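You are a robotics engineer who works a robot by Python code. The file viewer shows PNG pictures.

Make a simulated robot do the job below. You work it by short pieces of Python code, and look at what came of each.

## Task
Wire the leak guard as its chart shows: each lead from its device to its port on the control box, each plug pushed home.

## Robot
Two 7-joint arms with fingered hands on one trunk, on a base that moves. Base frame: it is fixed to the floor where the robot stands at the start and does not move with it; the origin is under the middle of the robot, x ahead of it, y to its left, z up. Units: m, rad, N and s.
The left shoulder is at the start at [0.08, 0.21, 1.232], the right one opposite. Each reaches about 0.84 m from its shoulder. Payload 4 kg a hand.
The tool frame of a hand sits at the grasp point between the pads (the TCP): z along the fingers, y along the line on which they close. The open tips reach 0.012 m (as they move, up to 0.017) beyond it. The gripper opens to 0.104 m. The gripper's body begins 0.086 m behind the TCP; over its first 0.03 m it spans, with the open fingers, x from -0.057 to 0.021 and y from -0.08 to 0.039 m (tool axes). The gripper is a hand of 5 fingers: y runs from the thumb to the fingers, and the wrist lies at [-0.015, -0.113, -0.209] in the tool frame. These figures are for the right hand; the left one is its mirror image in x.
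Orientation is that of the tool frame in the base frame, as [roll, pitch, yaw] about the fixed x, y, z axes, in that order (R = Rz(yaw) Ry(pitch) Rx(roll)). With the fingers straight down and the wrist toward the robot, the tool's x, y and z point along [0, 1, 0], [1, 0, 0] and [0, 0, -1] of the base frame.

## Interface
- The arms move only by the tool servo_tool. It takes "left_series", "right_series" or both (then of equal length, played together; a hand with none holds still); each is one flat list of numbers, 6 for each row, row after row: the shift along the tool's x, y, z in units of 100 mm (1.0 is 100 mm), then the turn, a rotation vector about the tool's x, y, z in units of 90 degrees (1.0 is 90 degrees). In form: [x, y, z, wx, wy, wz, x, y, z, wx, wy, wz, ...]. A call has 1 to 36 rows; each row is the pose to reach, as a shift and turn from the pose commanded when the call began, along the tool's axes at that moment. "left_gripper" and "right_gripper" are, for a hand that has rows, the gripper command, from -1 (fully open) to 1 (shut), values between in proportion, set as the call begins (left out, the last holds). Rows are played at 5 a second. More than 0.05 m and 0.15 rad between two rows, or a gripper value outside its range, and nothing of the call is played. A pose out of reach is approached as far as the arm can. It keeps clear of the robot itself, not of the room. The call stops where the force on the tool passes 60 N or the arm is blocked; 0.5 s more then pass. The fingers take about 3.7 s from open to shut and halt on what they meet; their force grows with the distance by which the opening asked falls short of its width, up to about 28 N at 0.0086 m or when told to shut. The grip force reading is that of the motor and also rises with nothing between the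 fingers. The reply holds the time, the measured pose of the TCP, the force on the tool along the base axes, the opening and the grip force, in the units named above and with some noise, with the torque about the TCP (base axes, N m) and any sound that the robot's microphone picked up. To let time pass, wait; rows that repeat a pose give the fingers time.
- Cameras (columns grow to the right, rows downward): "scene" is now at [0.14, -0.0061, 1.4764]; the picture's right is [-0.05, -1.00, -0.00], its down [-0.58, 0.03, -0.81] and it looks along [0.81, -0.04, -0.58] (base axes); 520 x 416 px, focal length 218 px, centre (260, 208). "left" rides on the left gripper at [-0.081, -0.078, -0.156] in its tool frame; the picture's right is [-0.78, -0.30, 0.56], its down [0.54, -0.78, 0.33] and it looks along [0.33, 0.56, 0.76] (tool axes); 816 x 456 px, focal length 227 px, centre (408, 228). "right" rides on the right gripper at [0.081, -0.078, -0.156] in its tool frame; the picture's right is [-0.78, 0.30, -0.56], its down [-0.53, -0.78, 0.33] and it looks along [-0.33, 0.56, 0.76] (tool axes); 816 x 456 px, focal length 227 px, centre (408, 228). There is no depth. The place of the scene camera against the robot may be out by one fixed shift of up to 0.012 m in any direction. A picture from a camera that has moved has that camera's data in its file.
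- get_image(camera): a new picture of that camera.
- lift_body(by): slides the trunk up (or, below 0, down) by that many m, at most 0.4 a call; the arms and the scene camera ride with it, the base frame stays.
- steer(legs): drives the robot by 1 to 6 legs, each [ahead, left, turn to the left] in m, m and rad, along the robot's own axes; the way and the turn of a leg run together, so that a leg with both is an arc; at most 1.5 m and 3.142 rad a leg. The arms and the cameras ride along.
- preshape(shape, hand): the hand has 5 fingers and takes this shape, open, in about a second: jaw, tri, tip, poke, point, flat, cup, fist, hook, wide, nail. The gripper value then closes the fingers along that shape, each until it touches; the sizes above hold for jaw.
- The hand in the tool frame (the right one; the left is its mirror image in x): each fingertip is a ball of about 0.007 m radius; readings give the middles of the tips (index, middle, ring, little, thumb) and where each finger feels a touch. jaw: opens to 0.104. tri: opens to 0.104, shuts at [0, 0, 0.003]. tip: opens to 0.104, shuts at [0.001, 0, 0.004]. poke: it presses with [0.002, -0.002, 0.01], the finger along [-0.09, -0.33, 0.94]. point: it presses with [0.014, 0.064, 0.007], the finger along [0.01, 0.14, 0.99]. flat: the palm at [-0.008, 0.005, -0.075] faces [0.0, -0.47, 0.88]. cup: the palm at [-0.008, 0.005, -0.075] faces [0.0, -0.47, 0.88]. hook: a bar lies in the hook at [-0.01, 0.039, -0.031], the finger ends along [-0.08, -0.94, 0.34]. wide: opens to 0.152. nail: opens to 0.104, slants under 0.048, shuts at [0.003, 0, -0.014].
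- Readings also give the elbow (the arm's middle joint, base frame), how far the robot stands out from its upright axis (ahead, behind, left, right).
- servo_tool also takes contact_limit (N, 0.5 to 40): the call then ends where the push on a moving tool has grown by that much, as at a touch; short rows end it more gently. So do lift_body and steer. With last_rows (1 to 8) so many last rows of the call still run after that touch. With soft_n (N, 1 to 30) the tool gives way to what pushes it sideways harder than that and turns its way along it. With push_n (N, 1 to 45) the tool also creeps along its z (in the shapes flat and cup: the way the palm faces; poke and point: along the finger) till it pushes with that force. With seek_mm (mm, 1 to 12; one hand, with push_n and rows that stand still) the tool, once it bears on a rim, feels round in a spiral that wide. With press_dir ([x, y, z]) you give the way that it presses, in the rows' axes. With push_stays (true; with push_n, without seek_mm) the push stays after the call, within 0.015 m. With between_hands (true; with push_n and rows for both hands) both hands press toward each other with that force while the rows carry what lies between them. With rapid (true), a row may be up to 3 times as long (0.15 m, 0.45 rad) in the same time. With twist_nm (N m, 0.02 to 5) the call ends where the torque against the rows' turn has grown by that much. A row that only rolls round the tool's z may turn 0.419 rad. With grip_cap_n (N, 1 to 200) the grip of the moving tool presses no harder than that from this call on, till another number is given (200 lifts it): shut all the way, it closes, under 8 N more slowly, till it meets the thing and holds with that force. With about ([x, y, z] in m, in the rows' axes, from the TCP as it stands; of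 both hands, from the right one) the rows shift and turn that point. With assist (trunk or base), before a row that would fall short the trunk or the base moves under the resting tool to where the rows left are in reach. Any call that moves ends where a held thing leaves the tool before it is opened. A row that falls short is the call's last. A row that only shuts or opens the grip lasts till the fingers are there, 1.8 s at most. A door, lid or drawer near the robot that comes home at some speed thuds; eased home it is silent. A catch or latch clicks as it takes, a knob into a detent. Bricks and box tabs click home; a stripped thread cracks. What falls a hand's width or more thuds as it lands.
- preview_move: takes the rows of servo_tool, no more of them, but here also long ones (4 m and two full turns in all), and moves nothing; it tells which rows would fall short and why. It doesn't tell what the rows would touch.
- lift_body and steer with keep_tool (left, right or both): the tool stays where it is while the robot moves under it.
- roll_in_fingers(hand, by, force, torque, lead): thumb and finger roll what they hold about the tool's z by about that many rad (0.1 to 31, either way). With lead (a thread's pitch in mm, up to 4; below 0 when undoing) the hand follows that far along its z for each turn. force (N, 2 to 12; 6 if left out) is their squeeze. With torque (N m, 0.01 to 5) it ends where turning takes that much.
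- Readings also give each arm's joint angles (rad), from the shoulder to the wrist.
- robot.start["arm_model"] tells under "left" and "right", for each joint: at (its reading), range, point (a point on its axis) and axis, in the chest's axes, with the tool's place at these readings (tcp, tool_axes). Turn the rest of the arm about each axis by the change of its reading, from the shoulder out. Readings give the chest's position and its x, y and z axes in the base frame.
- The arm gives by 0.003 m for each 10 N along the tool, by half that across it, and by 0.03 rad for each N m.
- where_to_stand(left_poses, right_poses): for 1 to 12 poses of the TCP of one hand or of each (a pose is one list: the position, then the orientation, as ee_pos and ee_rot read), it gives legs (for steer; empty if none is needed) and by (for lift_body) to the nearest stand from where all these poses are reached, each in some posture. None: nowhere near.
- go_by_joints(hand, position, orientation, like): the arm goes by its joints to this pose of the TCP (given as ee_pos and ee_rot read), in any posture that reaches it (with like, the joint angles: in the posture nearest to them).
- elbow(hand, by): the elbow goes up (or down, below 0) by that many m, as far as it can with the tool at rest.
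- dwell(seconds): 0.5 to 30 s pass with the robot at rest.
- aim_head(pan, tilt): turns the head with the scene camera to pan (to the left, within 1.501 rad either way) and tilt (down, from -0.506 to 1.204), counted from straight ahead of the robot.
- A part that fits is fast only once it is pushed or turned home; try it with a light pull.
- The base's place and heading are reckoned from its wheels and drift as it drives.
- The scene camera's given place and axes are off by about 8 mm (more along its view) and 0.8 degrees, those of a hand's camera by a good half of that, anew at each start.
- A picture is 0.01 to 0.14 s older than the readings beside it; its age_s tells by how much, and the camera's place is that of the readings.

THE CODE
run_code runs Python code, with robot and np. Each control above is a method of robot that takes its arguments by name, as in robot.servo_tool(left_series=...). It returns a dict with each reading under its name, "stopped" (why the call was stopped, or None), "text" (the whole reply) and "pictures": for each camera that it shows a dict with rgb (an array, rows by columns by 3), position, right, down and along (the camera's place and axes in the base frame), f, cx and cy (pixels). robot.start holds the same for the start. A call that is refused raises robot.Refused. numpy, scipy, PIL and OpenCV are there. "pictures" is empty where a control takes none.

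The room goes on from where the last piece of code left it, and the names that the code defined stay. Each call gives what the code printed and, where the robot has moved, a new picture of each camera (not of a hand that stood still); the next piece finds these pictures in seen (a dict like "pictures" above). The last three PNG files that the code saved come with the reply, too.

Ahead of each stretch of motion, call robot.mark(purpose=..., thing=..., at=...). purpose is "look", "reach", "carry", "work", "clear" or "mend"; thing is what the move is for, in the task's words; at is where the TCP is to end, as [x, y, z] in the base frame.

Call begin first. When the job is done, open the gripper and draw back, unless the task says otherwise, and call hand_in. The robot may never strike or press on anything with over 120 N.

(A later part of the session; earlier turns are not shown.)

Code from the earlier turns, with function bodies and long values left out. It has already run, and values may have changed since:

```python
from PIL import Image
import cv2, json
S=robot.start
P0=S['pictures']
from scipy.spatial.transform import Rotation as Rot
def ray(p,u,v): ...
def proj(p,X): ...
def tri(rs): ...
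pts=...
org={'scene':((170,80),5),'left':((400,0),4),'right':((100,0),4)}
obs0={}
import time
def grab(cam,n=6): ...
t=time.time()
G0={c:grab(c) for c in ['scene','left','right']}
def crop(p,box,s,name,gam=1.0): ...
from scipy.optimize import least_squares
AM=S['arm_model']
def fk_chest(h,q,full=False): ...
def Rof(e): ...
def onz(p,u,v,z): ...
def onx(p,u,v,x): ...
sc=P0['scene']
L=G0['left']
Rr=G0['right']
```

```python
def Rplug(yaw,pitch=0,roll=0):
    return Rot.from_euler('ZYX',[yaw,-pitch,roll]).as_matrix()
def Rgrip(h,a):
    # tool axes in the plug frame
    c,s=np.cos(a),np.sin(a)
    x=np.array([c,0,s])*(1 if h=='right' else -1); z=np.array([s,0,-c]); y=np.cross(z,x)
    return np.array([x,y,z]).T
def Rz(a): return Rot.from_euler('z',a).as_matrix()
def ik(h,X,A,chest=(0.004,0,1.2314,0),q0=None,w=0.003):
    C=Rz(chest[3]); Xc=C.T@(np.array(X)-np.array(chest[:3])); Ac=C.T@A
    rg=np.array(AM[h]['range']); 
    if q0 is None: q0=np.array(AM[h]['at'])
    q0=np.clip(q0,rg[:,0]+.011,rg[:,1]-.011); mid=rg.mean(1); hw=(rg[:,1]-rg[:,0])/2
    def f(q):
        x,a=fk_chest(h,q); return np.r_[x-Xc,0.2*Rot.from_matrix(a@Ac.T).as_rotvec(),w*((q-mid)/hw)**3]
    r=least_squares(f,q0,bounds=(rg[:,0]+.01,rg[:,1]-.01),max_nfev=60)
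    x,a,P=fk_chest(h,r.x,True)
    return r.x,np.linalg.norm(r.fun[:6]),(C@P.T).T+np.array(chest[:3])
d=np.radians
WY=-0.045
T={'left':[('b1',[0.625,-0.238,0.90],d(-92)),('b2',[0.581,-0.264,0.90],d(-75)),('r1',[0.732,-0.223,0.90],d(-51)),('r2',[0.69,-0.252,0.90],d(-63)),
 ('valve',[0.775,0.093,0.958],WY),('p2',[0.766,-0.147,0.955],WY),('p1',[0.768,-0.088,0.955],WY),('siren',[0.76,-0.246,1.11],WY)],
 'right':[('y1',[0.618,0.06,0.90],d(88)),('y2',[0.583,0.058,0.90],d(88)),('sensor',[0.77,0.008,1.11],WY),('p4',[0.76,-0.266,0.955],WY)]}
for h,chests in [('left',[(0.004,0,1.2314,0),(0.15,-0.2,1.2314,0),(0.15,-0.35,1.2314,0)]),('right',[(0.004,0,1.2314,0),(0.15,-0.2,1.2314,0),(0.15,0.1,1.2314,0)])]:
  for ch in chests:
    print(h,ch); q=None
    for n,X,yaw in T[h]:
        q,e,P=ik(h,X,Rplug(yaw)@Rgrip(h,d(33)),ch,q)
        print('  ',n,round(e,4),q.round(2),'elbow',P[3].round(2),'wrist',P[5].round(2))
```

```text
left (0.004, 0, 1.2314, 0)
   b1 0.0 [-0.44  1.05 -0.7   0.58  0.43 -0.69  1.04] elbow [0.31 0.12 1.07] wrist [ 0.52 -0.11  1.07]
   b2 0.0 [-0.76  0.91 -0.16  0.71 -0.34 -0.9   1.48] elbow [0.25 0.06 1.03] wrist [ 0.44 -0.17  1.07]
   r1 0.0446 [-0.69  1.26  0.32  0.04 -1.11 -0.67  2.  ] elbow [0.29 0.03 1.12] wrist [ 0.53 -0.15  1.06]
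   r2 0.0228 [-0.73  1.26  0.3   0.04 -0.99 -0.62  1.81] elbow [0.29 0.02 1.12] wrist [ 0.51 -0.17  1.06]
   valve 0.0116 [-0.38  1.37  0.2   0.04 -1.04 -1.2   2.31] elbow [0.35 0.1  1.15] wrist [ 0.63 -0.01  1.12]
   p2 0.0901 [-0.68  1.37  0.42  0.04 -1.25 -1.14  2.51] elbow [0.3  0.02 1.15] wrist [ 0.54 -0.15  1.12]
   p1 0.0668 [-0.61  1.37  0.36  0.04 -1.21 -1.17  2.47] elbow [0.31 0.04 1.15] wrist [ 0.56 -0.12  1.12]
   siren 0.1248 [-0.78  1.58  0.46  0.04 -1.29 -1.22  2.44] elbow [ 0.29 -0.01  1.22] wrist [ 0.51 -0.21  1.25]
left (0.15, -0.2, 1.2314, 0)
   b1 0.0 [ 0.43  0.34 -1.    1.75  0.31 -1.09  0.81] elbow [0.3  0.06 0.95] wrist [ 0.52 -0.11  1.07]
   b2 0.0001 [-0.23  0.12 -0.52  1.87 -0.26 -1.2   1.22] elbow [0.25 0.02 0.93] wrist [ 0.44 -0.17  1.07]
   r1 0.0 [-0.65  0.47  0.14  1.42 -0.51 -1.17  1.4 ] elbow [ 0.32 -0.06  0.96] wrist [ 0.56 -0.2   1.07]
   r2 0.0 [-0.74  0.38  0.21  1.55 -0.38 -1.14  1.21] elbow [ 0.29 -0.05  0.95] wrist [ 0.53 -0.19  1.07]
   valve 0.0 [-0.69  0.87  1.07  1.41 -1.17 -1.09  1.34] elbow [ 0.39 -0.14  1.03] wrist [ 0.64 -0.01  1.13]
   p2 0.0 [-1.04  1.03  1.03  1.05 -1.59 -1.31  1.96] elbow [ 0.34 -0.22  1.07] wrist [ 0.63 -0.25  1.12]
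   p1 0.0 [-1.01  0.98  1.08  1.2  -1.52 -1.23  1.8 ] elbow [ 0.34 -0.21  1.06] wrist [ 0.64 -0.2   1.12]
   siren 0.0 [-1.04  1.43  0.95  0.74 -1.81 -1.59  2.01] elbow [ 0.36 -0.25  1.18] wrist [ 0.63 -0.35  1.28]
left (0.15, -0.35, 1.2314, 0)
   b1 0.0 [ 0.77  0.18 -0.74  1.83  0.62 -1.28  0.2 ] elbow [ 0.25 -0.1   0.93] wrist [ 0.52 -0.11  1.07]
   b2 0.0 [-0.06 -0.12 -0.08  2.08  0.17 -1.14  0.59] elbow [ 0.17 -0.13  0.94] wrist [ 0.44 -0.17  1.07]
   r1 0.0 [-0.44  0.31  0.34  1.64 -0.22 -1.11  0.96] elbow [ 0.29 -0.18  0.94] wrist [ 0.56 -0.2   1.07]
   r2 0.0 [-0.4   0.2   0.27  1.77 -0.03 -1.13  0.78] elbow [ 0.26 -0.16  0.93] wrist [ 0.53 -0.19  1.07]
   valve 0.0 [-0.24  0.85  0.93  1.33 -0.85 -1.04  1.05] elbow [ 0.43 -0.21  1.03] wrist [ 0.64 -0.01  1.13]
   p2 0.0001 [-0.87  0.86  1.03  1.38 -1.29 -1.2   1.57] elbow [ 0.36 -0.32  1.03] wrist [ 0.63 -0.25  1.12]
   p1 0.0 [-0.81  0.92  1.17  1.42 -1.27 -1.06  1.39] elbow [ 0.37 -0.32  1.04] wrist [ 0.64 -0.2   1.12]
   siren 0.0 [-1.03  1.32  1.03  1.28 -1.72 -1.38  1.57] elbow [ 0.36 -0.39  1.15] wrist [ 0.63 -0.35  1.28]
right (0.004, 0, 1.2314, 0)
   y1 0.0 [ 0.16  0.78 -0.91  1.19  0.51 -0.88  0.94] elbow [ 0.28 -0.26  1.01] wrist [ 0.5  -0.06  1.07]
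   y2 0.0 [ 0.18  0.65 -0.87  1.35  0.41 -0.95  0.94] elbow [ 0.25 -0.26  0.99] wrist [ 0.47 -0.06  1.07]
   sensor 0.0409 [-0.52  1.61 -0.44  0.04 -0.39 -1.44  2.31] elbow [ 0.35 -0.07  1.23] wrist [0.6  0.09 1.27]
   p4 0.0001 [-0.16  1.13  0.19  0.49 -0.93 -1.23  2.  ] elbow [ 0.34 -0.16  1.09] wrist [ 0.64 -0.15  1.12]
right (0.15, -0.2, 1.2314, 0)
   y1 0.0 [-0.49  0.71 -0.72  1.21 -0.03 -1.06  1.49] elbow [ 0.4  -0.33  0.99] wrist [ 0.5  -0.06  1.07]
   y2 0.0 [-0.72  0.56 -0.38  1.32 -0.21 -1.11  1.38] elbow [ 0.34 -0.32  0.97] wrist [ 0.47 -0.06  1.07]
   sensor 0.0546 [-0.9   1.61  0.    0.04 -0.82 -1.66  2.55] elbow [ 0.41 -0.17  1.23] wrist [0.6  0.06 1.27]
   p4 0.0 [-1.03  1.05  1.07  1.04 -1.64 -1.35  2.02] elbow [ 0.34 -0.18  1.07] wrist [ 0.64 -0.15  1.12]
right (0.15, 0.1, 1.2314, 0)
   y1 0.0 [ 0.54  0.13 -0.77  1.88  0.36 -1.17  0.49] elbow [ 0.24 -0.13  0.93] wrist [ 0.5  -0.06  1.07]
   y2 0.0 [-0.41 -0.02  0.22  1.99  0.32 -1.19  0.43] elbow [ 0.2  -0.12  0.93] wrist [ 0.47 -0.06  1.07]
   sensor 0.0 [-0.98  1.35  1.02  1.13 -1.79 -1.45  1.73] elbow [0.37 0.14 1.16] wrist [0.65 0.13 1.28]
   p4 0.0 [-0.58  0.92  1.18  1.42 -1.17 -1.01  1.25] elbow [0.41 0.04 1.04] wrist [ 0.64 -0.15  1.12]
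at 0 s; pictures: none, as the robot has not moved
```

```python
def sgn(h): return 1 if h=='right' else -1
for ch in [(0.17,-0.12,1.2314,0),(0.17,-0.12,1.30,0),(0.2,-0.14,1.30,0)]:
  for h in ['left','right']:
    print(h,ch); q=None
    for n,X,yaw in T[h]:
        roll=sgn(h)*d(50) if yaw==WY else 0
        q,e,P=ik(h,X,Rplug(yaw,0,roll)@Rgrip(h,d(32)),ch,q)
        print('  ',n,round(e,4),q.round(2),'elbow',P[3].round(2),'wrist',P[5].round(2))
def pose6(X,A): return list(map(float,X))+list(map(float,Rot.from_matrix(A).as_euler('xyz')))
ps={h:[pose6(X,Rplug(yaw,0,sgn(h)*d(50) if yaw==WY else 0)@Rgrip(h,d(32))) for n,X,yaw in T[h]] for h in T}
print(robot.where_to_stand(left_poses=ps['left'],right_poses=ps['right'])['text'])
print([m for m in dir(robot) if not m.startswith('_')])
```

```text
left (0.17, -0.12, 1.2314, 0)
   b1 0.0 [ 0.11  0.43 -0.98  1.67  0.13 -1.11  1.12] elbow [0.36 0.12 0.95] wrist [ 0.52 -0.11  1.07]
   b2 0.0 [-0.55  0.28 -0.47  1.7  -0.38 -1.3   1.48] elbow [0.31 0.06 0.94] wrist [ 0.44 -0.17  1.07]
   r1 0.0 [-0.92  0.59  0.29  1.26 -0.7  -1.2   1.54] elbow [ 0.33 -0.03  0.97] wrist [ 0.57 -0.2   1.07]
   r2 0.0 [-0.88  0.49  0.14  1.39 -0.53 -1.19  1.42] elbow [ 0.32 -0.01  0.96] wrist [ 0.53 -0.19  1.07]
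   valve 0.0001 [-0.49  0.94  1.08  1.46 -0.45 -1.64  1.3 ] elbow [ 0.45 -0.04  1.05] wrist [0.65 0.16 1.15]
   p2 0.0 [-1.08  1.14  1.33  1.35 -0.86 -1.3   1.71] elbow [ 0.36 -0.16  1.1 ] wrist [ 0.65 -0.08  1.15]
   p1 0.0 [-1.02  1.25  1.5   1.44 -0.92 -1.27  1.46] elbow [ 0.38 -0.16  1.14] wrist [ 0.65 -0.03  1.15]
   siren 0.0 [-1.15  1.54  1.24  1.13 -1.27 -1.42  1.97] elbow [ 0.35 -0.19  1.22] wrist [ 0.64 -0.18  1.31]
right (0.17, -0.12, 1.2314, 0)
   y1 0.0 [-0.42  0.43 -0.54  1.53 -0.1  -1.14  1.23] elbow [ 0.35 -0.29  0.95] wrist [ 0.5  -0.06  1.07]
   y2 0.0 [-0.68  0.32 -0.26  1.63 -0.21 -1.17  1.19] elbow [ 0.31 -0.29  0.94] wrist [ 0.47 -0.06  1.07]
   sensor 0.0 [-1.13  1.54  1.23  1.07 -1.3  -1.41  2.1 ] elbow [ 0.36 -0.05  1.22] wrist [ 0.64 -0.04  1.31]
   p4 0.0 [-0.84  1.29  1.58  1.57 -0.89 -1.32  1.22] elbow [ 0.42 -0.1   1.15] wrist [ 0.63 -0.32  1.15]
left (0.17, -0.12, 1.3, 0)
   b1 0.0 [ 0.01  0.28 -0.81  1.52  0.05 -0.9   1.01] elbow [0.32 0.11 1.01] wrist [ 0.52 -0.11  1.07]
   b2 0.0 [-0.71  0.19 -0.28  1.55 -0.47 -1.07  1.53] elbow [0.28 0.07 1.  ] wrist [ 0.44 -0.17  1.07]
   r1 0.0 [-0.91  0.53  0.29  1.11 -0.74 -1.03  1.68] elbow [ 0.33 -0.02  1.03] wrist [ 0.57 -0.2   1.07]
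   r2 0.0 [-0.82  0.43  0.06  1.24 -0.55 -1.02  1.56] elbow [0.32 0.01 1.02] wrist [ 0.53 -0.19  1.07]
   valve 0.0001 [-0.52  0.84  1.18  1.38 -0.39 -1.47  1.28] elbow [ 0.43 -0.03  1.09] wrist [0.65 0.16 1.15]
   p2 0.0 [-1.03  0.9   1.18  1.26 -0.63 -1.25  1.84] elbow [ 0.35 -0.12  1.11] wrist [ 0.65 -0.08  1.15]
   p1 0.0 [-1.    1.03  1.45  1.35 -0.72 -1.2   1.54] elbow [ 0.37 -0.14  1.14] wrist [ 0.65 -0.03  1.15]
   siren 0.0 [-1.17  1.41  1.31  1.17 -1.19 -1.31  1.96] elbow [ 0.34 -0.19  1.25] wrist [ 0.64 -0.18  1.31]
right (0.17, -0.12, 1.3, 0)
   y1 0.0 [-0.26  0.4  -0.77  1.38 -0.12 -0.94  1.37] elbow [ 0.35 -0.32  1.02] wrist [ 0.5  -0.06  1.07]
   y2 0.0 [-0.56  0.26 -0.4   1.48 -0.25 -0.96  1.28] elbow [ 0.3  -0.3   1.01] wrist [ 0.47 -0.06  1.07]
   sensor 0.0001 [-1.12  1.32  1.12  1.11 -1.07 -1.38  2.14] elbow [ 0.36 -0.06  1.22] wrist [ 0.64 -0.04  1.31]
   p4 0.0 [-0.84  1.03  1.54  1.48 -0.66 -1.28  1.31] elbow [ 0.4  -0.12  1.15] wrist [ 0.63 -0.32  1.15]
left (0.2, -0.14, 1.3, 0)
   b1 0.0 [ 0.15  0.14 -0.89  1.65  0.01 -0.91  0.93] elbow [0.3  0.09 1.  ] wrist [ 0.52 -0.11  1.07]
   b2 0.0 [-0.61  0.08 -0.4   1.67 -0.5  -1.09  1.56] elbow [0.29 0.07 1.  ] wrist [ 0.44 -0.17  1.07]
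   r1 0.0 [-0.88  0.41  0.19  1.28 -0.68 -1.1   1.69] elbow [ 0.34 -0.01  1.02] wrist [ 0.57 -0.2   1.07]
   r2 0.0 [-0.79  0.31 -0.01  1.39 -0.54 -1.07  1.57] elbow [0.33 0.02 1.01] wrist [ 0.53 -0.19  1.07]
   valve 0.0001 [-0.58  0.92  1.41  1.49 -0.49 -1.48  1.08] elbow [ 0.46 -0.08  1.12] wrist [0.65 0.16 1.15]
   p2 0.0 [-1.17  1.01  1.48  1.43 -0.74 -1.19  1.64] elbow [ 0.36 -0.17  1.14] wrist [ 0.65 -0.08  1.15]
   p1 0.0 [-1.08  1.01  1.53  1.5  -0.68 -1.24  1.45] elbow [ 0.38 -0.16  1.14] wrist [ 0.65 -0.03  1.15]
   siren 0.0 [-1.27  1.41  1.35  1.35 -1.19 -1.33  1.87] elbow [ 0.35 -0.22  1.25] wrist [ 0.64 -0.18  1.31]
right (0.2, -0.14, 1.3, 0)
   y1 0.0 [-0.4   0.37 -0.7   1.4  -0.21 -0.98  1.43] elbow [ 0.37 -0.32  1.02] wrist [ 0.5  -0.06  1.07]
   y2 0.0 [-0.68  0.25 -0.38  1.49 -0.33 -1.    1.39] elbow [ 0.33 -0.32  1.01] wrist [ 0.47 -0.06  1.07]
   sensor 0.0001 [-1.19  1.25  1.03  1.17 -1.01 -1.45  2.21] elbow [ 0.37 -0.08  1.2 ] wrist [ 0.64 -0.04  1.31]
   p4 0.0 [-0.98  1.02  1.6   1.6  -0.65 -1.28  1.32] elbow [ 0.4  -0.13  1.14] wrist [ 0.63 -0.32  1.15]
legs: [[0.225, -0.075, 0.0]]
by: 0.0
['Refused', 'start']
at 0 s; pictures: scene
```

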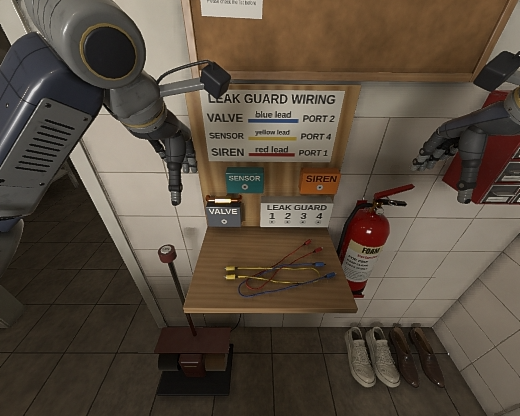

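```python
robot.mark(purpose="reach",thing="the leads on the shelf",at=[0.695,-0.008,1.287])
r=robot.steer(legs=[[0.19,-0.12,0.0]])
print(r['text']); last=r
G1={c:grab(c,4) for c in ['scene','left','right']}
```

```text
clock: 2.4
left_ee_pos: [0.6933, -0.01, 1.2859]
left_ee_rot: [-3.137, -0.002, 1.574]
left_force: [0.1, 0.2, 0.5]
left_moment: [0.0, 0.05, 0.02]
left_width: 0.1039
left_grip_force: 0.0
left_shape: jaw
left_fingertips: [[-0.0066, 0.0574, 0.003], [0.011, 0.0594, 0.0037], [0.0275, 0.0606, -0.0001], [0.0428, 0.057, -0.0192], [0.0002, -0.0585, 0.0018]]
left_joint angles: [0.415, 1.82, -0.799, 1.485, 1.143, -2.016, 0.869]
left_elbow: [0.5321, 0.2214, 1.2931]
right_ee_pos: [0.6688, -0.4689, 1.2982]
right_ee_rot: [-3.139, -0.001, 1.572]
right_force: [0.5, 0.0, 0.3]
right_moment: [0.01, -0.01, 0.03]
right_width: 0.1038
right_grip_force: 0.2
right_shape: jaw
right_fingertips: [[0.006, 0.0579, 0.0037], [-0.011, 0.0589, 0.0039], [-0.0284, 0.0592, -0.0006], [-0.042, 0.0572, -0.0199], [0.0001, -0.0595, 0.0018]]
right_joint angles: [0.96, 1.691, -0.536, 1.445, 1.227, -2.016, 0.305]
right_elbow: [0.4334, -0.5844, 1.2499]
trunk travel left (down, up): [-0.607, 0.233]
robot x, y, heading: [0.1889, -0.124, 0.001]
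stands out: [0.582, 0.27, 0.417, 0.533]
chest position: [0.1938, -0.1227, 1.2322]
chest axes: [[1.0, 0.0003, -0.0032], [-0.0003, 1.0, 0.001], [0.0032, -0.001, 1.0]]
head pan, tilt: [-0.047, 0.621]
at 2 s; pictures: scene, right, left
```

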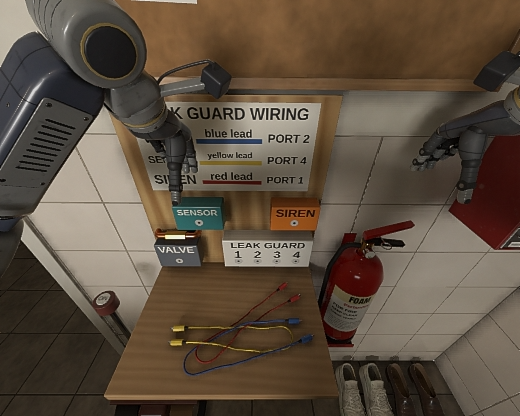

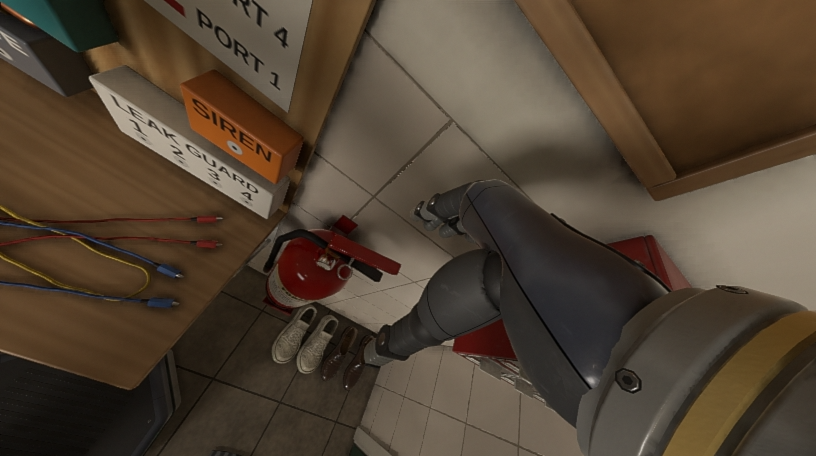

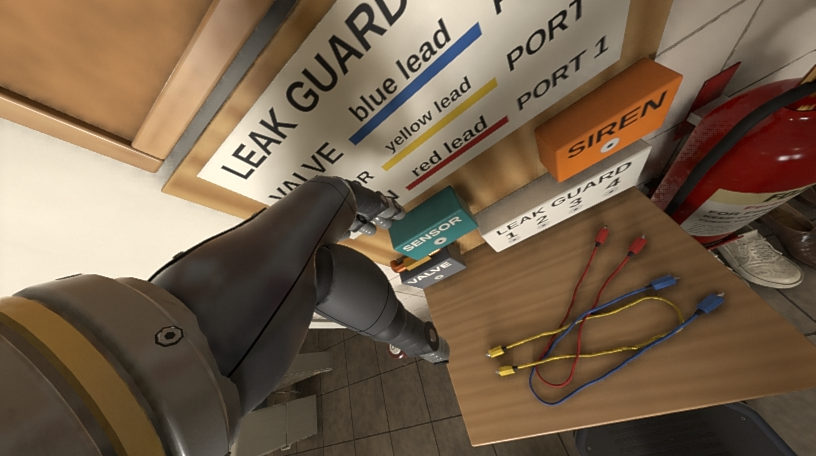

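```python
from scipy import ndimage as ndi
from PIL import ImageDraw
def rect(p,C,eu,ev,half,res):
    hu,hv=(half,half) if np.isscalar(half) else half
    us=np.arange(-hu,hu+res/2,res); vs=np.arange(-hv,hv+res/2,res)
    U,V=np.meshgrid(us,vs); X=np.array(C)+U[...,None]*eu+V[...,None]*ev
    uv=proj(p,X.reshape(-1,3)).reshape(U.shape+(2,)).astype(np.float32)-0.5
    src=p.get('rgbf',p['rgb']).astype(np.float32)
    return cv2.remap(src,uv[...,0],uv[...,1],cv2.INTER_CUBIC),us,vs
def wallax(): return np.array([np.sin(WY),-np.cos(WY),0]),np.array([0,0,-1.])
def findsock(p,C,search=0.02):
    eu,ev=wallax(); res=0.0004; C=np.array(C,float)
    im,us,vs=rect(p,C,eu,ev,search+0.012,res); g=im.min(2)
    dog=ndi.gaussian_filter(g,0.0045/res)-ndi.gaussian_filter(g,0.0016/res)
    # point symmetry score
    n=int(0.0115/res); yy,xx=np.mgrid[-n:n+1,-n:n+1]; m=(xx**2+yy**2<=n*n)
    cand=np.argwhere((dog==ndi.maximum_filter(dog,7))); best=None
    for i,j in cand:
        if i<n or j<n or i>=g.shape[0]-n or j>=g.shape[1]-n: continue
        w=g[i-n:i+n+1,j-n:j+n+1]; a=w[m]; s=np.corrcoef(a,w[::-1,::-1][m])[0,1]+np.corrcoef(a,np.rot90(w)[m])[0,1]
        if best is None or s>best[0]: best=(s,i,j)
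    if best is None: return None
    s,i,j=best
    def cost(o):
        a=ndi.map_coordinates(g,[i+o[0]+yy[m],j+o[1]+xx[m]],order=1,mode='nearest'); b=ndi.map_coordinates(g,[i+o[0]-yy[m],j+o[1]-xx[m]],order=1,mode='nearest'); return a-b
    o=least_squares(cost,[0.1,0.1],diff_step=None,x_scale=1,loss='soft_l1',f_scale=8).x
    X=C+eu*(us[0]+(j+o[1])*res)+ev*(vs[0]+(i+o[0])*res)
    return proj(p,X),X,s
SK={'valve':[0.797,0.094,0.958],'sensor':[0.791,0.008,1.112],'siren':[0.781,-0.247,1.11],'p1':[0.79,-0.089,0.955],'p2':[0.787,-0.148,0.955],'p3':[0.785,-0.208,0.954],'p4':[0.782,-0.267,0.953]}
def sheet(rows,name):
    W=max(len(r) for r in rows); h,w=rows[0][0].shape[:2]
    im=np.zeros((len(rows)*(h+2),W*(w+2),3),np.uint8)
    for i,r_ in enumerate(rows):
        for j,t in enumerate(r_): im[i*(h+2):i*(h+2)+h,j*(w+2):j*(w+2)+w]=np.clip(t,0,255)
    Image.fromarray(im).save(name)
def socks(p,search=0.02,names=None):
    out={};row=[]
    for k in (names or SK):
        u=proj(p,SK[k]); H,W=p['rgb'].shape[:2]
        f=findsock(p,SK[k],search) if (0<u[0]<W and 0<u[1]<H and (np.array(SK[k])-p['position'])@p['along']>0) else None
        if f is None: row.append(np.zeros((161,161,3))); continue
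        out[k]=f[0]; t,_,_=rect(p,f[1],*wallax(),0.02,0.00025); t=np.ascontiguousarray(np.clip(t,0,255).astype(np.uint8))
        cv2.circle(t,(80,80),1,(255,0,0),-1); cv2.circle(t,(80,80),44,(255,0,0),1); cv2.putText(t,'%s %.2f'%(k,f[2]),(2,155),0,0.45,(0,255,0),1); row.append(t)
    return out,row
views=[];rows=[]
for st,G in enumerate([G0,G1]):
    for c in G:
        o,row=socks(G[c]); views.append(dict(cam=c,p=G[c],stand=st,obs=o)); rows.append(row)
sheet(rows,'a.png')
```

```text
at 2 s; pictures: a.png
```

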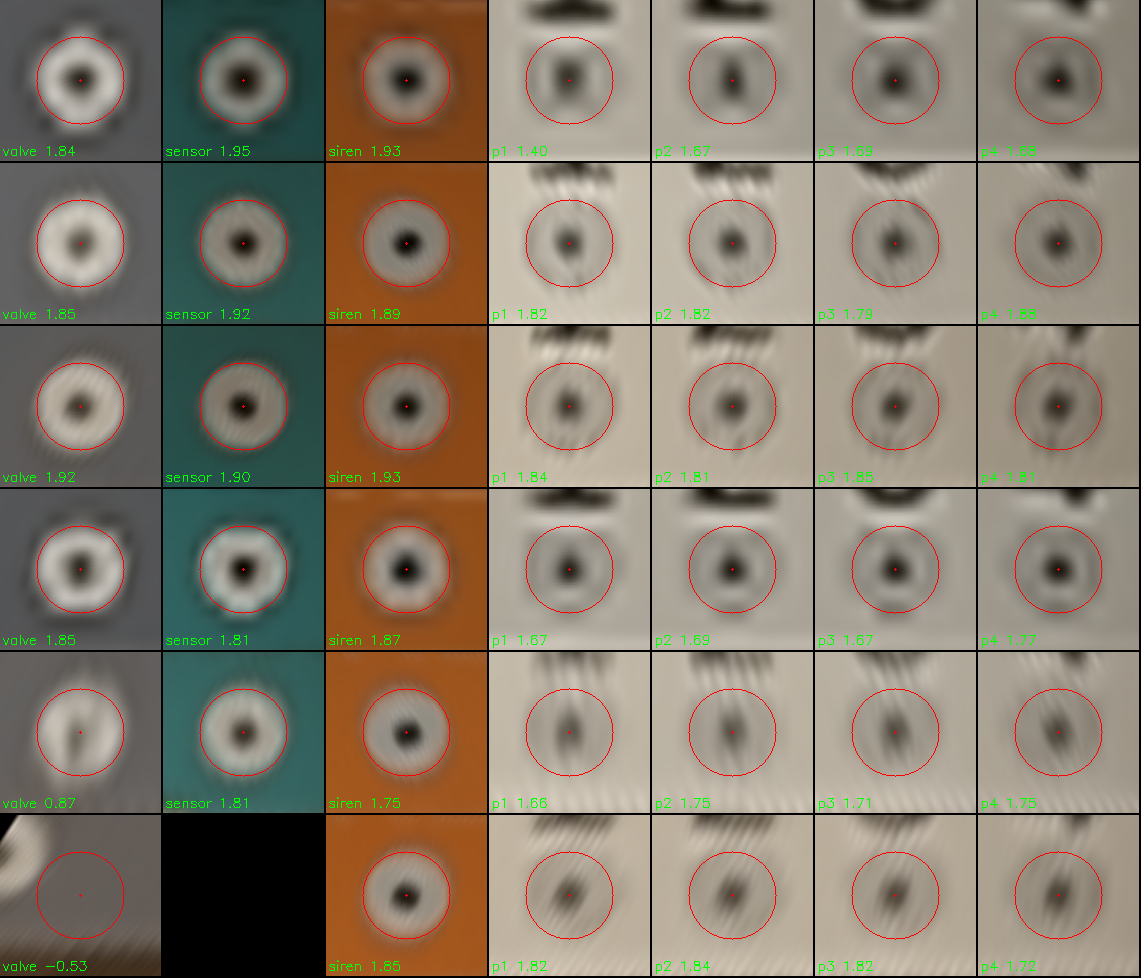

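```python
del views[5]['obs']['valve']; del views[4]['obs']['valve']
PL={'y1':([0.618,0.06,0.90],88),'y2':([0.583,0.058,0.90],88),'b1':([0.625,-0.238,0.897],-92),'b2':([0.581,-0.264,0.895],-75),'r1':([0.733,-0.223,0.896],-51),'r2':([0.691,-0.252,0.896],-63)}
def colscore(im,c):
    R_,G_,B_=[im[...,i] for i in range(3)]; s=R_+G_+B_+20
    if c=='r': return (R_-G_)/s-0.24
    if c=='b': return (B_-R_)/s+0.0
    return (G_-B_)/s-0.215-0*R_
def findplug(p,C,yaw,col,half=0.04,ret=False):
    e1=np.array([np.cos(yaw),np.sin(yaw),0]); e2=np.array([np.sin(yaw),-np.cos(yaw),0]); res=0.0004
    im,us,vs=rect(p,C,e1,e2,half,res); m=(colscore(im,col)>0).astype(np.uint8)
    m=cv2.morphologyEx(m,cv2.MORPH_CLOSE,cv2.getStructuringElement(cv2.MORPH_ELLIPSE,(7,7)))
    m=cv2.morphologyEx(m,cv2.MORPH_OPEN,cv2.getStructuringElement(cv2.MORPH_ELLIPSE,(23,23)))
    n,lab,stt,cen=cv2.connectedComponentsWithStats(m)
    t=np.ascontiguousarray((255*(np.clip(im,0,255)/255)**0.7).astype(np.uint8))
    if n<2: return None,None,t
    i=1+np.argmin(np.linalg.norm(cen[1:]-half/res,axis=1)); X=np.array(C)+e1*(us[0]+cen[i,0]*res)+e2*(vs[0]+cen[i,1]*res)
    cs,_=cv2.findContours((lab==i).astype(np.uint8),0,1); cv2.drawContours(t,cs,-1,(0,255,0),1)
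    return proj(p,X),X,t
rows=[]
for v in views:
    row=[]
    for k,(C,yaw) in PL.items():
        u,X,t=findplug(v['p'],C,d(yaw),k[0]); row.append(t)
        if u is not None: v['obs'][k]=u
    rows.append(row)
sheet(rows,'a.png')
def camR(p): return np.array([p['right'],p['down'],p['along']]).T
def orth(M):
    u,s,vt=np.linalg.svd(M); return u@vt
CAL={c:np.zeros(6) for c in ['scene','left','right']}
def corr(p,cal,st=None):
    Rm=orth(camR(p)); q=dict(p); pos=p['position']+Rm@cal[:3]; Rm=Rm@Rot.from_rotvec(cal[3:6]).as_matrix()
    if st is not None:
        Q=Rot.from_rotvec(st[3:]).as_matrix(); pos=pos+st[:3]; Rm=Q@Rm
    q['position']=pos; q['right'],q['down'],q['along']=Rm.T; return q
PT={k:np.array(v) for k,v in SK.items()}; PT.update({k:np.array(v[0]) for k,v in PL.items()})
def BA(verbose=True):
    global WY
    names=[k for k in PT if any(k in v['obs'] for v in views)]; cams=['scene','left','right']; nv=len(views)
    x0=np.r_[np.concatenate([CAL[c] for c in cams]),np.zeros(3),np.concatenate([PT[k] for k in names]),np.zeros(6*nv)]
    def un(x):
        return {c:x[6*i:6*i+6] for i,c in enumerate(cams)},x[18:21],{k:x[21+3*i:24+3*i] for i,k in enumerate(names)},x[21+3*len(names):].reshape(-1,6)
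    def f(x,rep=False):
        cal,od,P,pv=un(x); res=[]
        for v,e in zip(views,pv):
            st=e.copy()
            if v['stand']==0:
                pp=v['p']['position']; st=st+np.r_[od[0]-od[2]*pp[1],od[1]+od[2]*pp[0],0,0,0,od[2]]
            q=corr(v['p'],cal[v['cam']],st); ks=list(v['obs'])
            if rep: v['q']=q
            if ks:
                X=np.array([P[k] for k in ks]); er=proj(q,X)-np.array([v['obs'][k] for k in ks])
                z=(X-q['position'])@q['along']
                sg=np.array([0.2 if k in SK else np.hypot(0.35,0.0007*227/zz) for k,zz in zip(ks,z)])
                res.append((er/sg[:,None]).ravel())
                if rep and verbose: print(v['cam'],v['stand'],'rms %.2f'%np.sqrt((er**2).mean()),'worst',ks[np.argmax((er**2).sum(1))],(e*1000).round(1))
            res.append(e/np.array([.0005]*3+[.0015]*3))
        for c in cams: res.append(cal[c]/(np.array([.008,.008,.01,.01,.01,.01]) if c=='scene' else np.array([.003,.003,.004,.006,.006,.006])))
        res.append(od/np.array([.004,.004,.005]))
        # structure: ports level and in line, all sockets in one upright plane, plugs level
        ps=np.array([P[k] for k in ['p1','p2','p3','p4']]); res.append((ps[:,2]-ps[:,2].mean())/0.0002); res.append(np.diff(ps,2,axis=0).ravel()/0.0003)
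        al=np.array([P[k] for k in SK]); co=np.polyfit(al[:,1],al[:,0],1); res.append((np.polyval(co,al[:,1])-al[:,0])/0.0005)
        zs=np.array([P[k][2] for k in names if k not in SK]); res.append((zs-zs.mean())/0.001)
        for k,ax,val,sg in EXTRA: res.append([(P[k][ax]-val)/sg])
        return np.concatenate(res)
    r_=least_squares(f,x0,x_scale=0.001,loss='soft_l1',f_scale=2.0,max_nfev=30); f(r_.x,True)
    cal,od,P,pv=un(r_.x); cov=np.linalg.inv(r_.jac.T@r_.jac); _,_,sP,_=un(np.sqrt(np.diag(cov)))
    CAL.update(cal); PT.update(P)
    for k in SK: SK[k]=P[k]
    al=np.array([P[k] for k in SK]); WY=-np.arctan(np.polyfit(al[:,1],al[:,0],1)[0])
    print('cal',{c:(cal[c]*1000).round(1) for c in cal},'odo',od,'WY',WY)
    for k in P: print(k,P[k],(sP[k]*1000).round(1))
EXTRA=[]
BA()
```

```text
scene 0 rms 0.10 worst b1 [ 0.1 -0.1 -0.1 -0.8 -0.1 -0.3]
left 0 rms 0.18 worst y1 [-0.1  0.1  0.3 -0.8 -0.8  0.6]
right 0 rms 3.85 worst y1 [ 0.   0.  -0.2 -0.1 -0.3 -0.5]
scene 1 rms 0.26 worst y1 [-0.   0.1  0.1  0.6 -0.   0.4]
left 1 rms 0.17 worst b2 [ 0.  -0.  -0.3  0.4  0.6 -0.6]
right 1 rms 0.21 worst b1 [-0.  -0.   0.1 -0.   0.1  0.3]
cal {'scene': array([  7.7, -11.2,  -2. ,   7.6,   2.9,  -6.7]), 'left': array([-0.2,  0.7, -0.6,  3.4,  2.4, -4. ]), 'right': array([-1.1,  0. ,  1.6,  0.8,  3.9,  1.5])} odo [ 0.0025 -0.0012  0.0014] WY -0.04664869559210363
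valve [0.7966 0.0873 0.9665] [4.  4.6 6.8]
sensor [0.7927 0.0043 1.1174] [3.7 3.7 5. ]
siren [ 0.781  -0.2492  1.1172] [3.5 2.4 5. ]
p1 [ 0.7881 -0.093   0.9664] [3.7 3.1 6.6]
p2 [ 0.7853 -0.1514  0.9664] [3.6 2.7 6.6]
p3 [ 0.7827 -0.2099  0.9664] [3.6 2.6 6.6]
p4 [ 0.78   -0.2683  0.9664] [3.6 2.6 6.6]
y1 [0.6236 0.0577 0.9089] [3.  4.3 7.3]
y2 [0.5906 0.0547 0.909 ] [3.  4.3 7.3]
b1 [ 0.6284 -0.2408  0.9085] [2.7 2.6 7.2]
b2 [ 0.5833 -0.2651  0.9082] [2.7 2.6 7.2]
r1 [ 0.7337 -0.225   0.9083] [3.3 2.6 7.3]
r2 [ 0.6934 -0.2544  0.9081] [3.  2.6 7.3]
at 2 s; pictures: a.png
```

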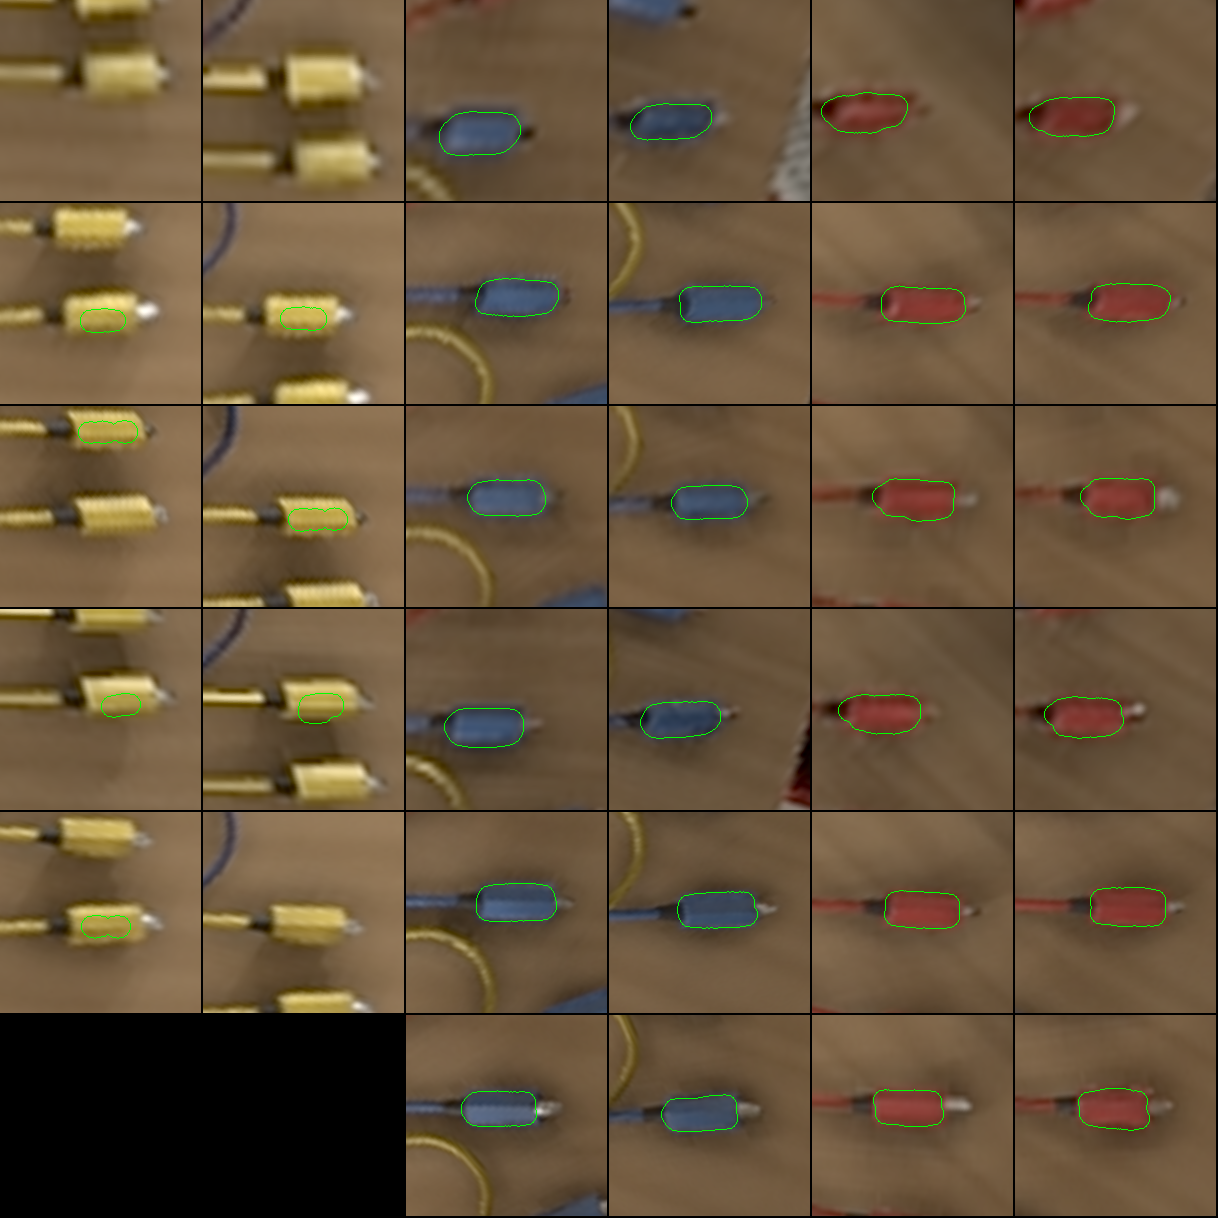

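```python
for v in views:
    for k in ['y1','y2']: v['obs'].pop(k,None)
from scipy.interpolate import PchipInterpolator, CubicSpline
from scipy.spatial.transform import RotationSpline, Slerp
def cur(h): return np.array(last[h+'_ee_pos']),Rof(last[h+'_ee_rot'])
def path(h,wps,v=0.2,w=0.6,n=None,start=None):
    X0,A0=start or cur(h); Xs=np.array([X0]+[np.array(p[0],float) for p in wps]); Rs=Rot.from_matrix([A0]+[p[1] for p in wps])
    dl=np.linalg.norm(np.diff(Xs,axis=0),axis=1); da=(Rs[1:]*Rs[:-1].inv()).magnitude()
    t=np.r_[0,np.cumsum(np.maximum(np.maximum(dl/v,da/w),1e-3))]
    fx=PchipInterpolator(t,Xs); fr=RotationSpline(t,Rs) if len(t)>2 else Slerp(t,Rs)
    tt=np.linspace(0,t[-1],400); xx=fx(tt); rr=fr(tt)
    s=np.r_[0,np.cumsum(np.maximum(np.linalg.norm(np.diff(xx,axis=0),axis=1)/v,(rr[1:]*rr[:-1].inv()).magnitude()/w)+1e-9)]
    N=n or max(2,int(np.ceil(s[-1]/0.2))+2)
    vel=np.minimum(1,np.minimum(np.arange(1,N+1),np.arange(N,0,-1))/3.0); u=np.cumsum(vel)/vel.sum()
    ti=np.clip(np.interp(u*s[-1],s,tt),0,t[-1]); return fx(ti),fr(ti).as_matrix()
def torows(h,XX,AA,start=None):
    X0,A0=start or cur(h)
    return [float(x) for X,A in zip(XX,AA) for x in np.r_[A0.T@(X-X0)*10,Rot.from_matrix(A0.T@A).as_rotvec()/(np.pi/2)]]
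def brief(r,hs=('left','right')):
    print('stopped:',r['stopped'],'clock',r.get('clock'))
    for h in ([hs] if isinstance(hs,str) else hs):
        print(h,r[h+'_ee_pos'],r[h+'_ee_rot'],'F',r[h+'_force'],'M',r[h+'_moment'],'w',r[h+'_width'],'g',r[h+'_grip_force'],'\n   q',r[h+'_joint angles'],'elb',r[h+'_elbow'],'chest z',r['chest position'][2],'\n   tips',r[h+'_fingertips'])
    for k in r:
        if k not in S and k!='pictures': print('  ',k,':',r[k])
def go(h,wps,v=0.2,w=0.6,grip=None,hold=0,n=None,preview=False,quiet=False,**kw):
    global last
    XX,AA=path(h,wps,v,w,n); rows=torows(h,XX,AA); rows+=rows[-6:]*hold
    a={h+'_series':rows}
    if preview: print(len(rows)//6,robot.preview_move(**a)['text']); return XX,AA
    if grip is not None: a[h+'_gripper']=float(grip)
    last=robot.servo_tool(**a,**kw)
    if not quiet: brief(last,h)
    X,A=cur(h); print('   err mm',((X-XX[-1])*1000).round(1),'deg',np.degrees(Rot.from_matrix(A@AA[-1].T).as_rotvec()).round(2))
    return last
robot.mark(purpose="reach",thing="red lead's plug",at=[0.733,-0.225,0.91])
last=robot.preshape(shape='tip',hand='left'); brief(last,'left')
A1=Rplug(d(-51))@Rgrip('left',d(32))
go('left',[([0.70,-0.205,0.98],A1)],preview=True);
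g=grab('scene',3); crop(g,(90,40,250,220),6,'a.png',0.6)
```

```text
stopped: None clock 3.3
left [0.6931, -0.0096, 1.2859] [-3.139, -0.002, 1.574] F [0.5, -0.3, 0.5] M [0.01, 0.0, 0.02] w 0.0978 g 0.0 
   q [0.415, 1.82, -0.799, 1.485, 1.141, -2.016, 0.867] elb [0.5321, 0.2214, 1.2931] chest z 1.2319 
   tips [[0.0003, 0.0586, 0.0018], [0.0083, -0.0027, -0.0442], [0.0257, -0.007, -0.0514], [0.0367, -0.0096, -0.056], [0.0002, -0.0585, 0.0018]]
12 every row is in reach
left fingertips at the last pose, as now bent (base frame): [[0.745, -0.169, 0.98], [0.677, -0.182, 1.015], [0.663, -0.171, 1.013], [0.654, -0.163, 1.01], [0.654, -0.243, 0.98]]
at 4 s; pictures: scene, left, a.png
```

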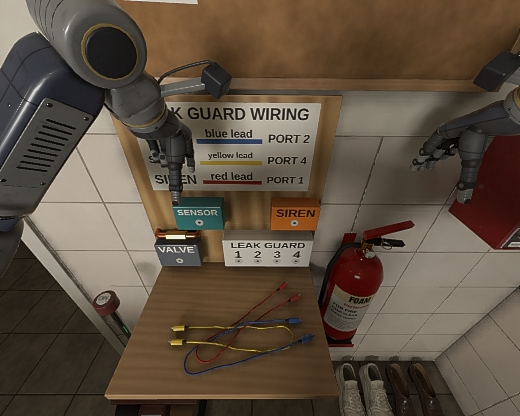

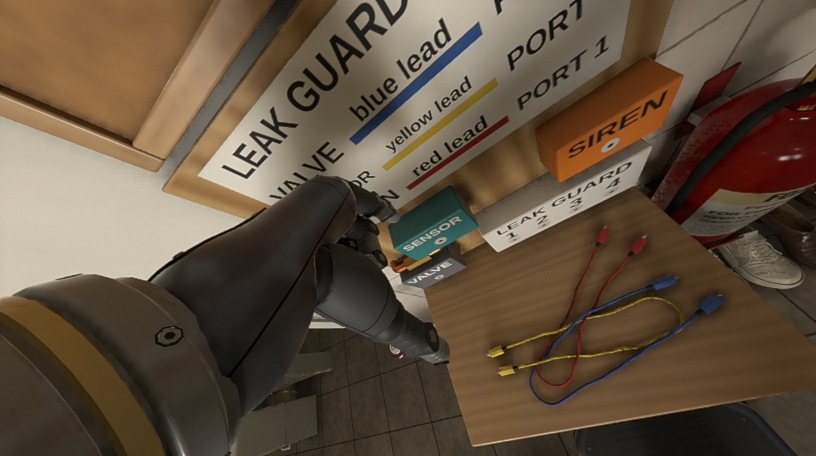

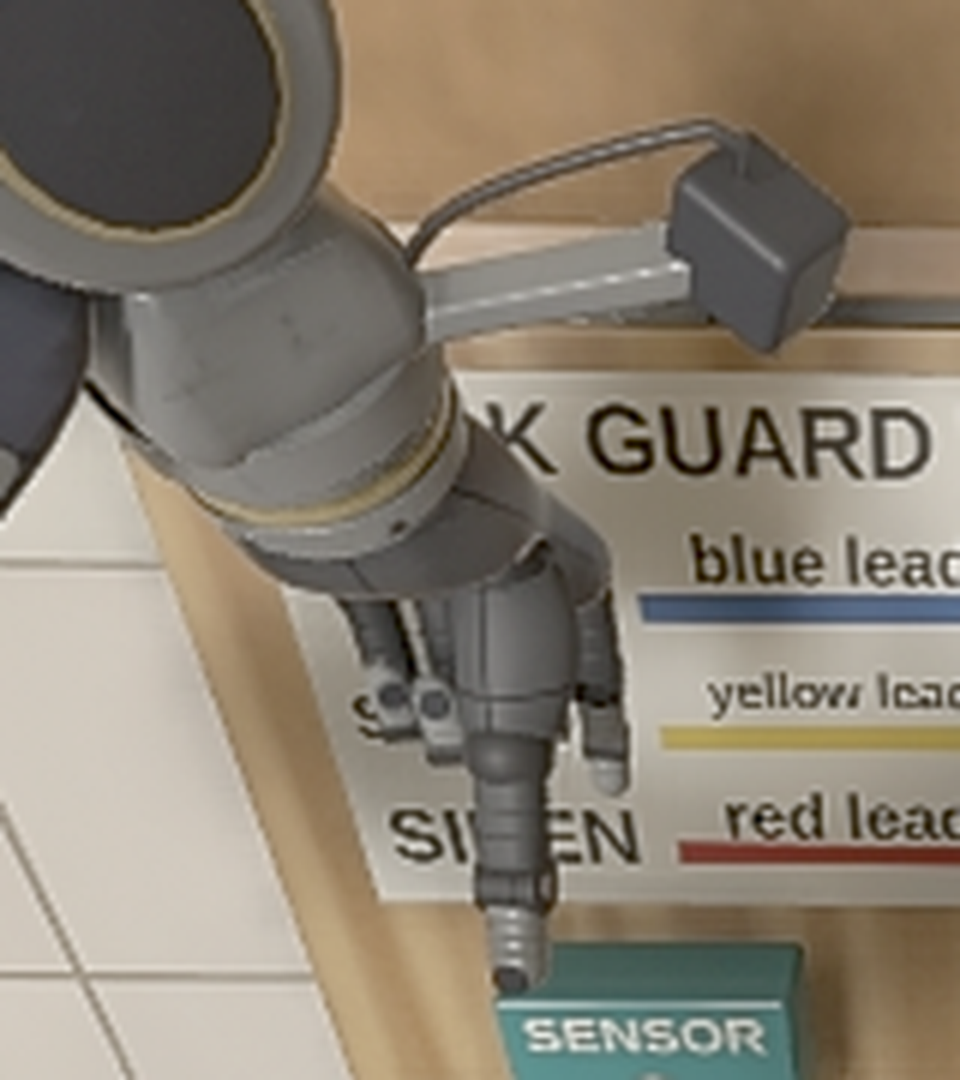

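```python
def gv(w): return 1-2*w/0.104
TILT=d(33)
A1=Rplug(d(-53))@Rgrip('left',TILT)
X0,A0=cur('left'); Am=Slerp([0,1],Rot.from_matrix([A0,A1]))(0.55).as_matrix()
go('left',[([0.675,-0.12,1.13],Am),([0.707,-0.207,0.968],A1)],v=0.16,w=0.5,grip=gv(0.03),hold=1)
G2={c:grab(c,4) for c in ['scene','left','right']}
crop(G2['left'],(300,60,620,380),4,'a.png',0.7)
```

```text
stopped: None clock 9.4
left [0.7058, -0.2084, 0.969] [3.139, 0.578, 2.214] F [0.6, -0.8, -0.2] M [0.0, 0.02, -0.03] w 0.0267 g 0.1 
   q [0.061, 1.278, -1.634, 1.613, 0.435, -1.548, 2.442] elb [0.554, 0.1286, 1.1494] chest z 1.2324 
   tips [[-0.0001, 0.0228, 0.0045], [0.0093, -0.0039, -0.0482], [0.0254, -0.0072, -0.0544], [0.036, -0.0088, -0.062], [0.0003, -0.0231, 0.0023]]
   left joints allow a turn about the tool's z of : [6.283, -1.396]
   err mm [-1.2 -1.4  1. ] deg [-0.02 -0.17 -0.07]
at 9 s; pictures: scene, left, a.png
```

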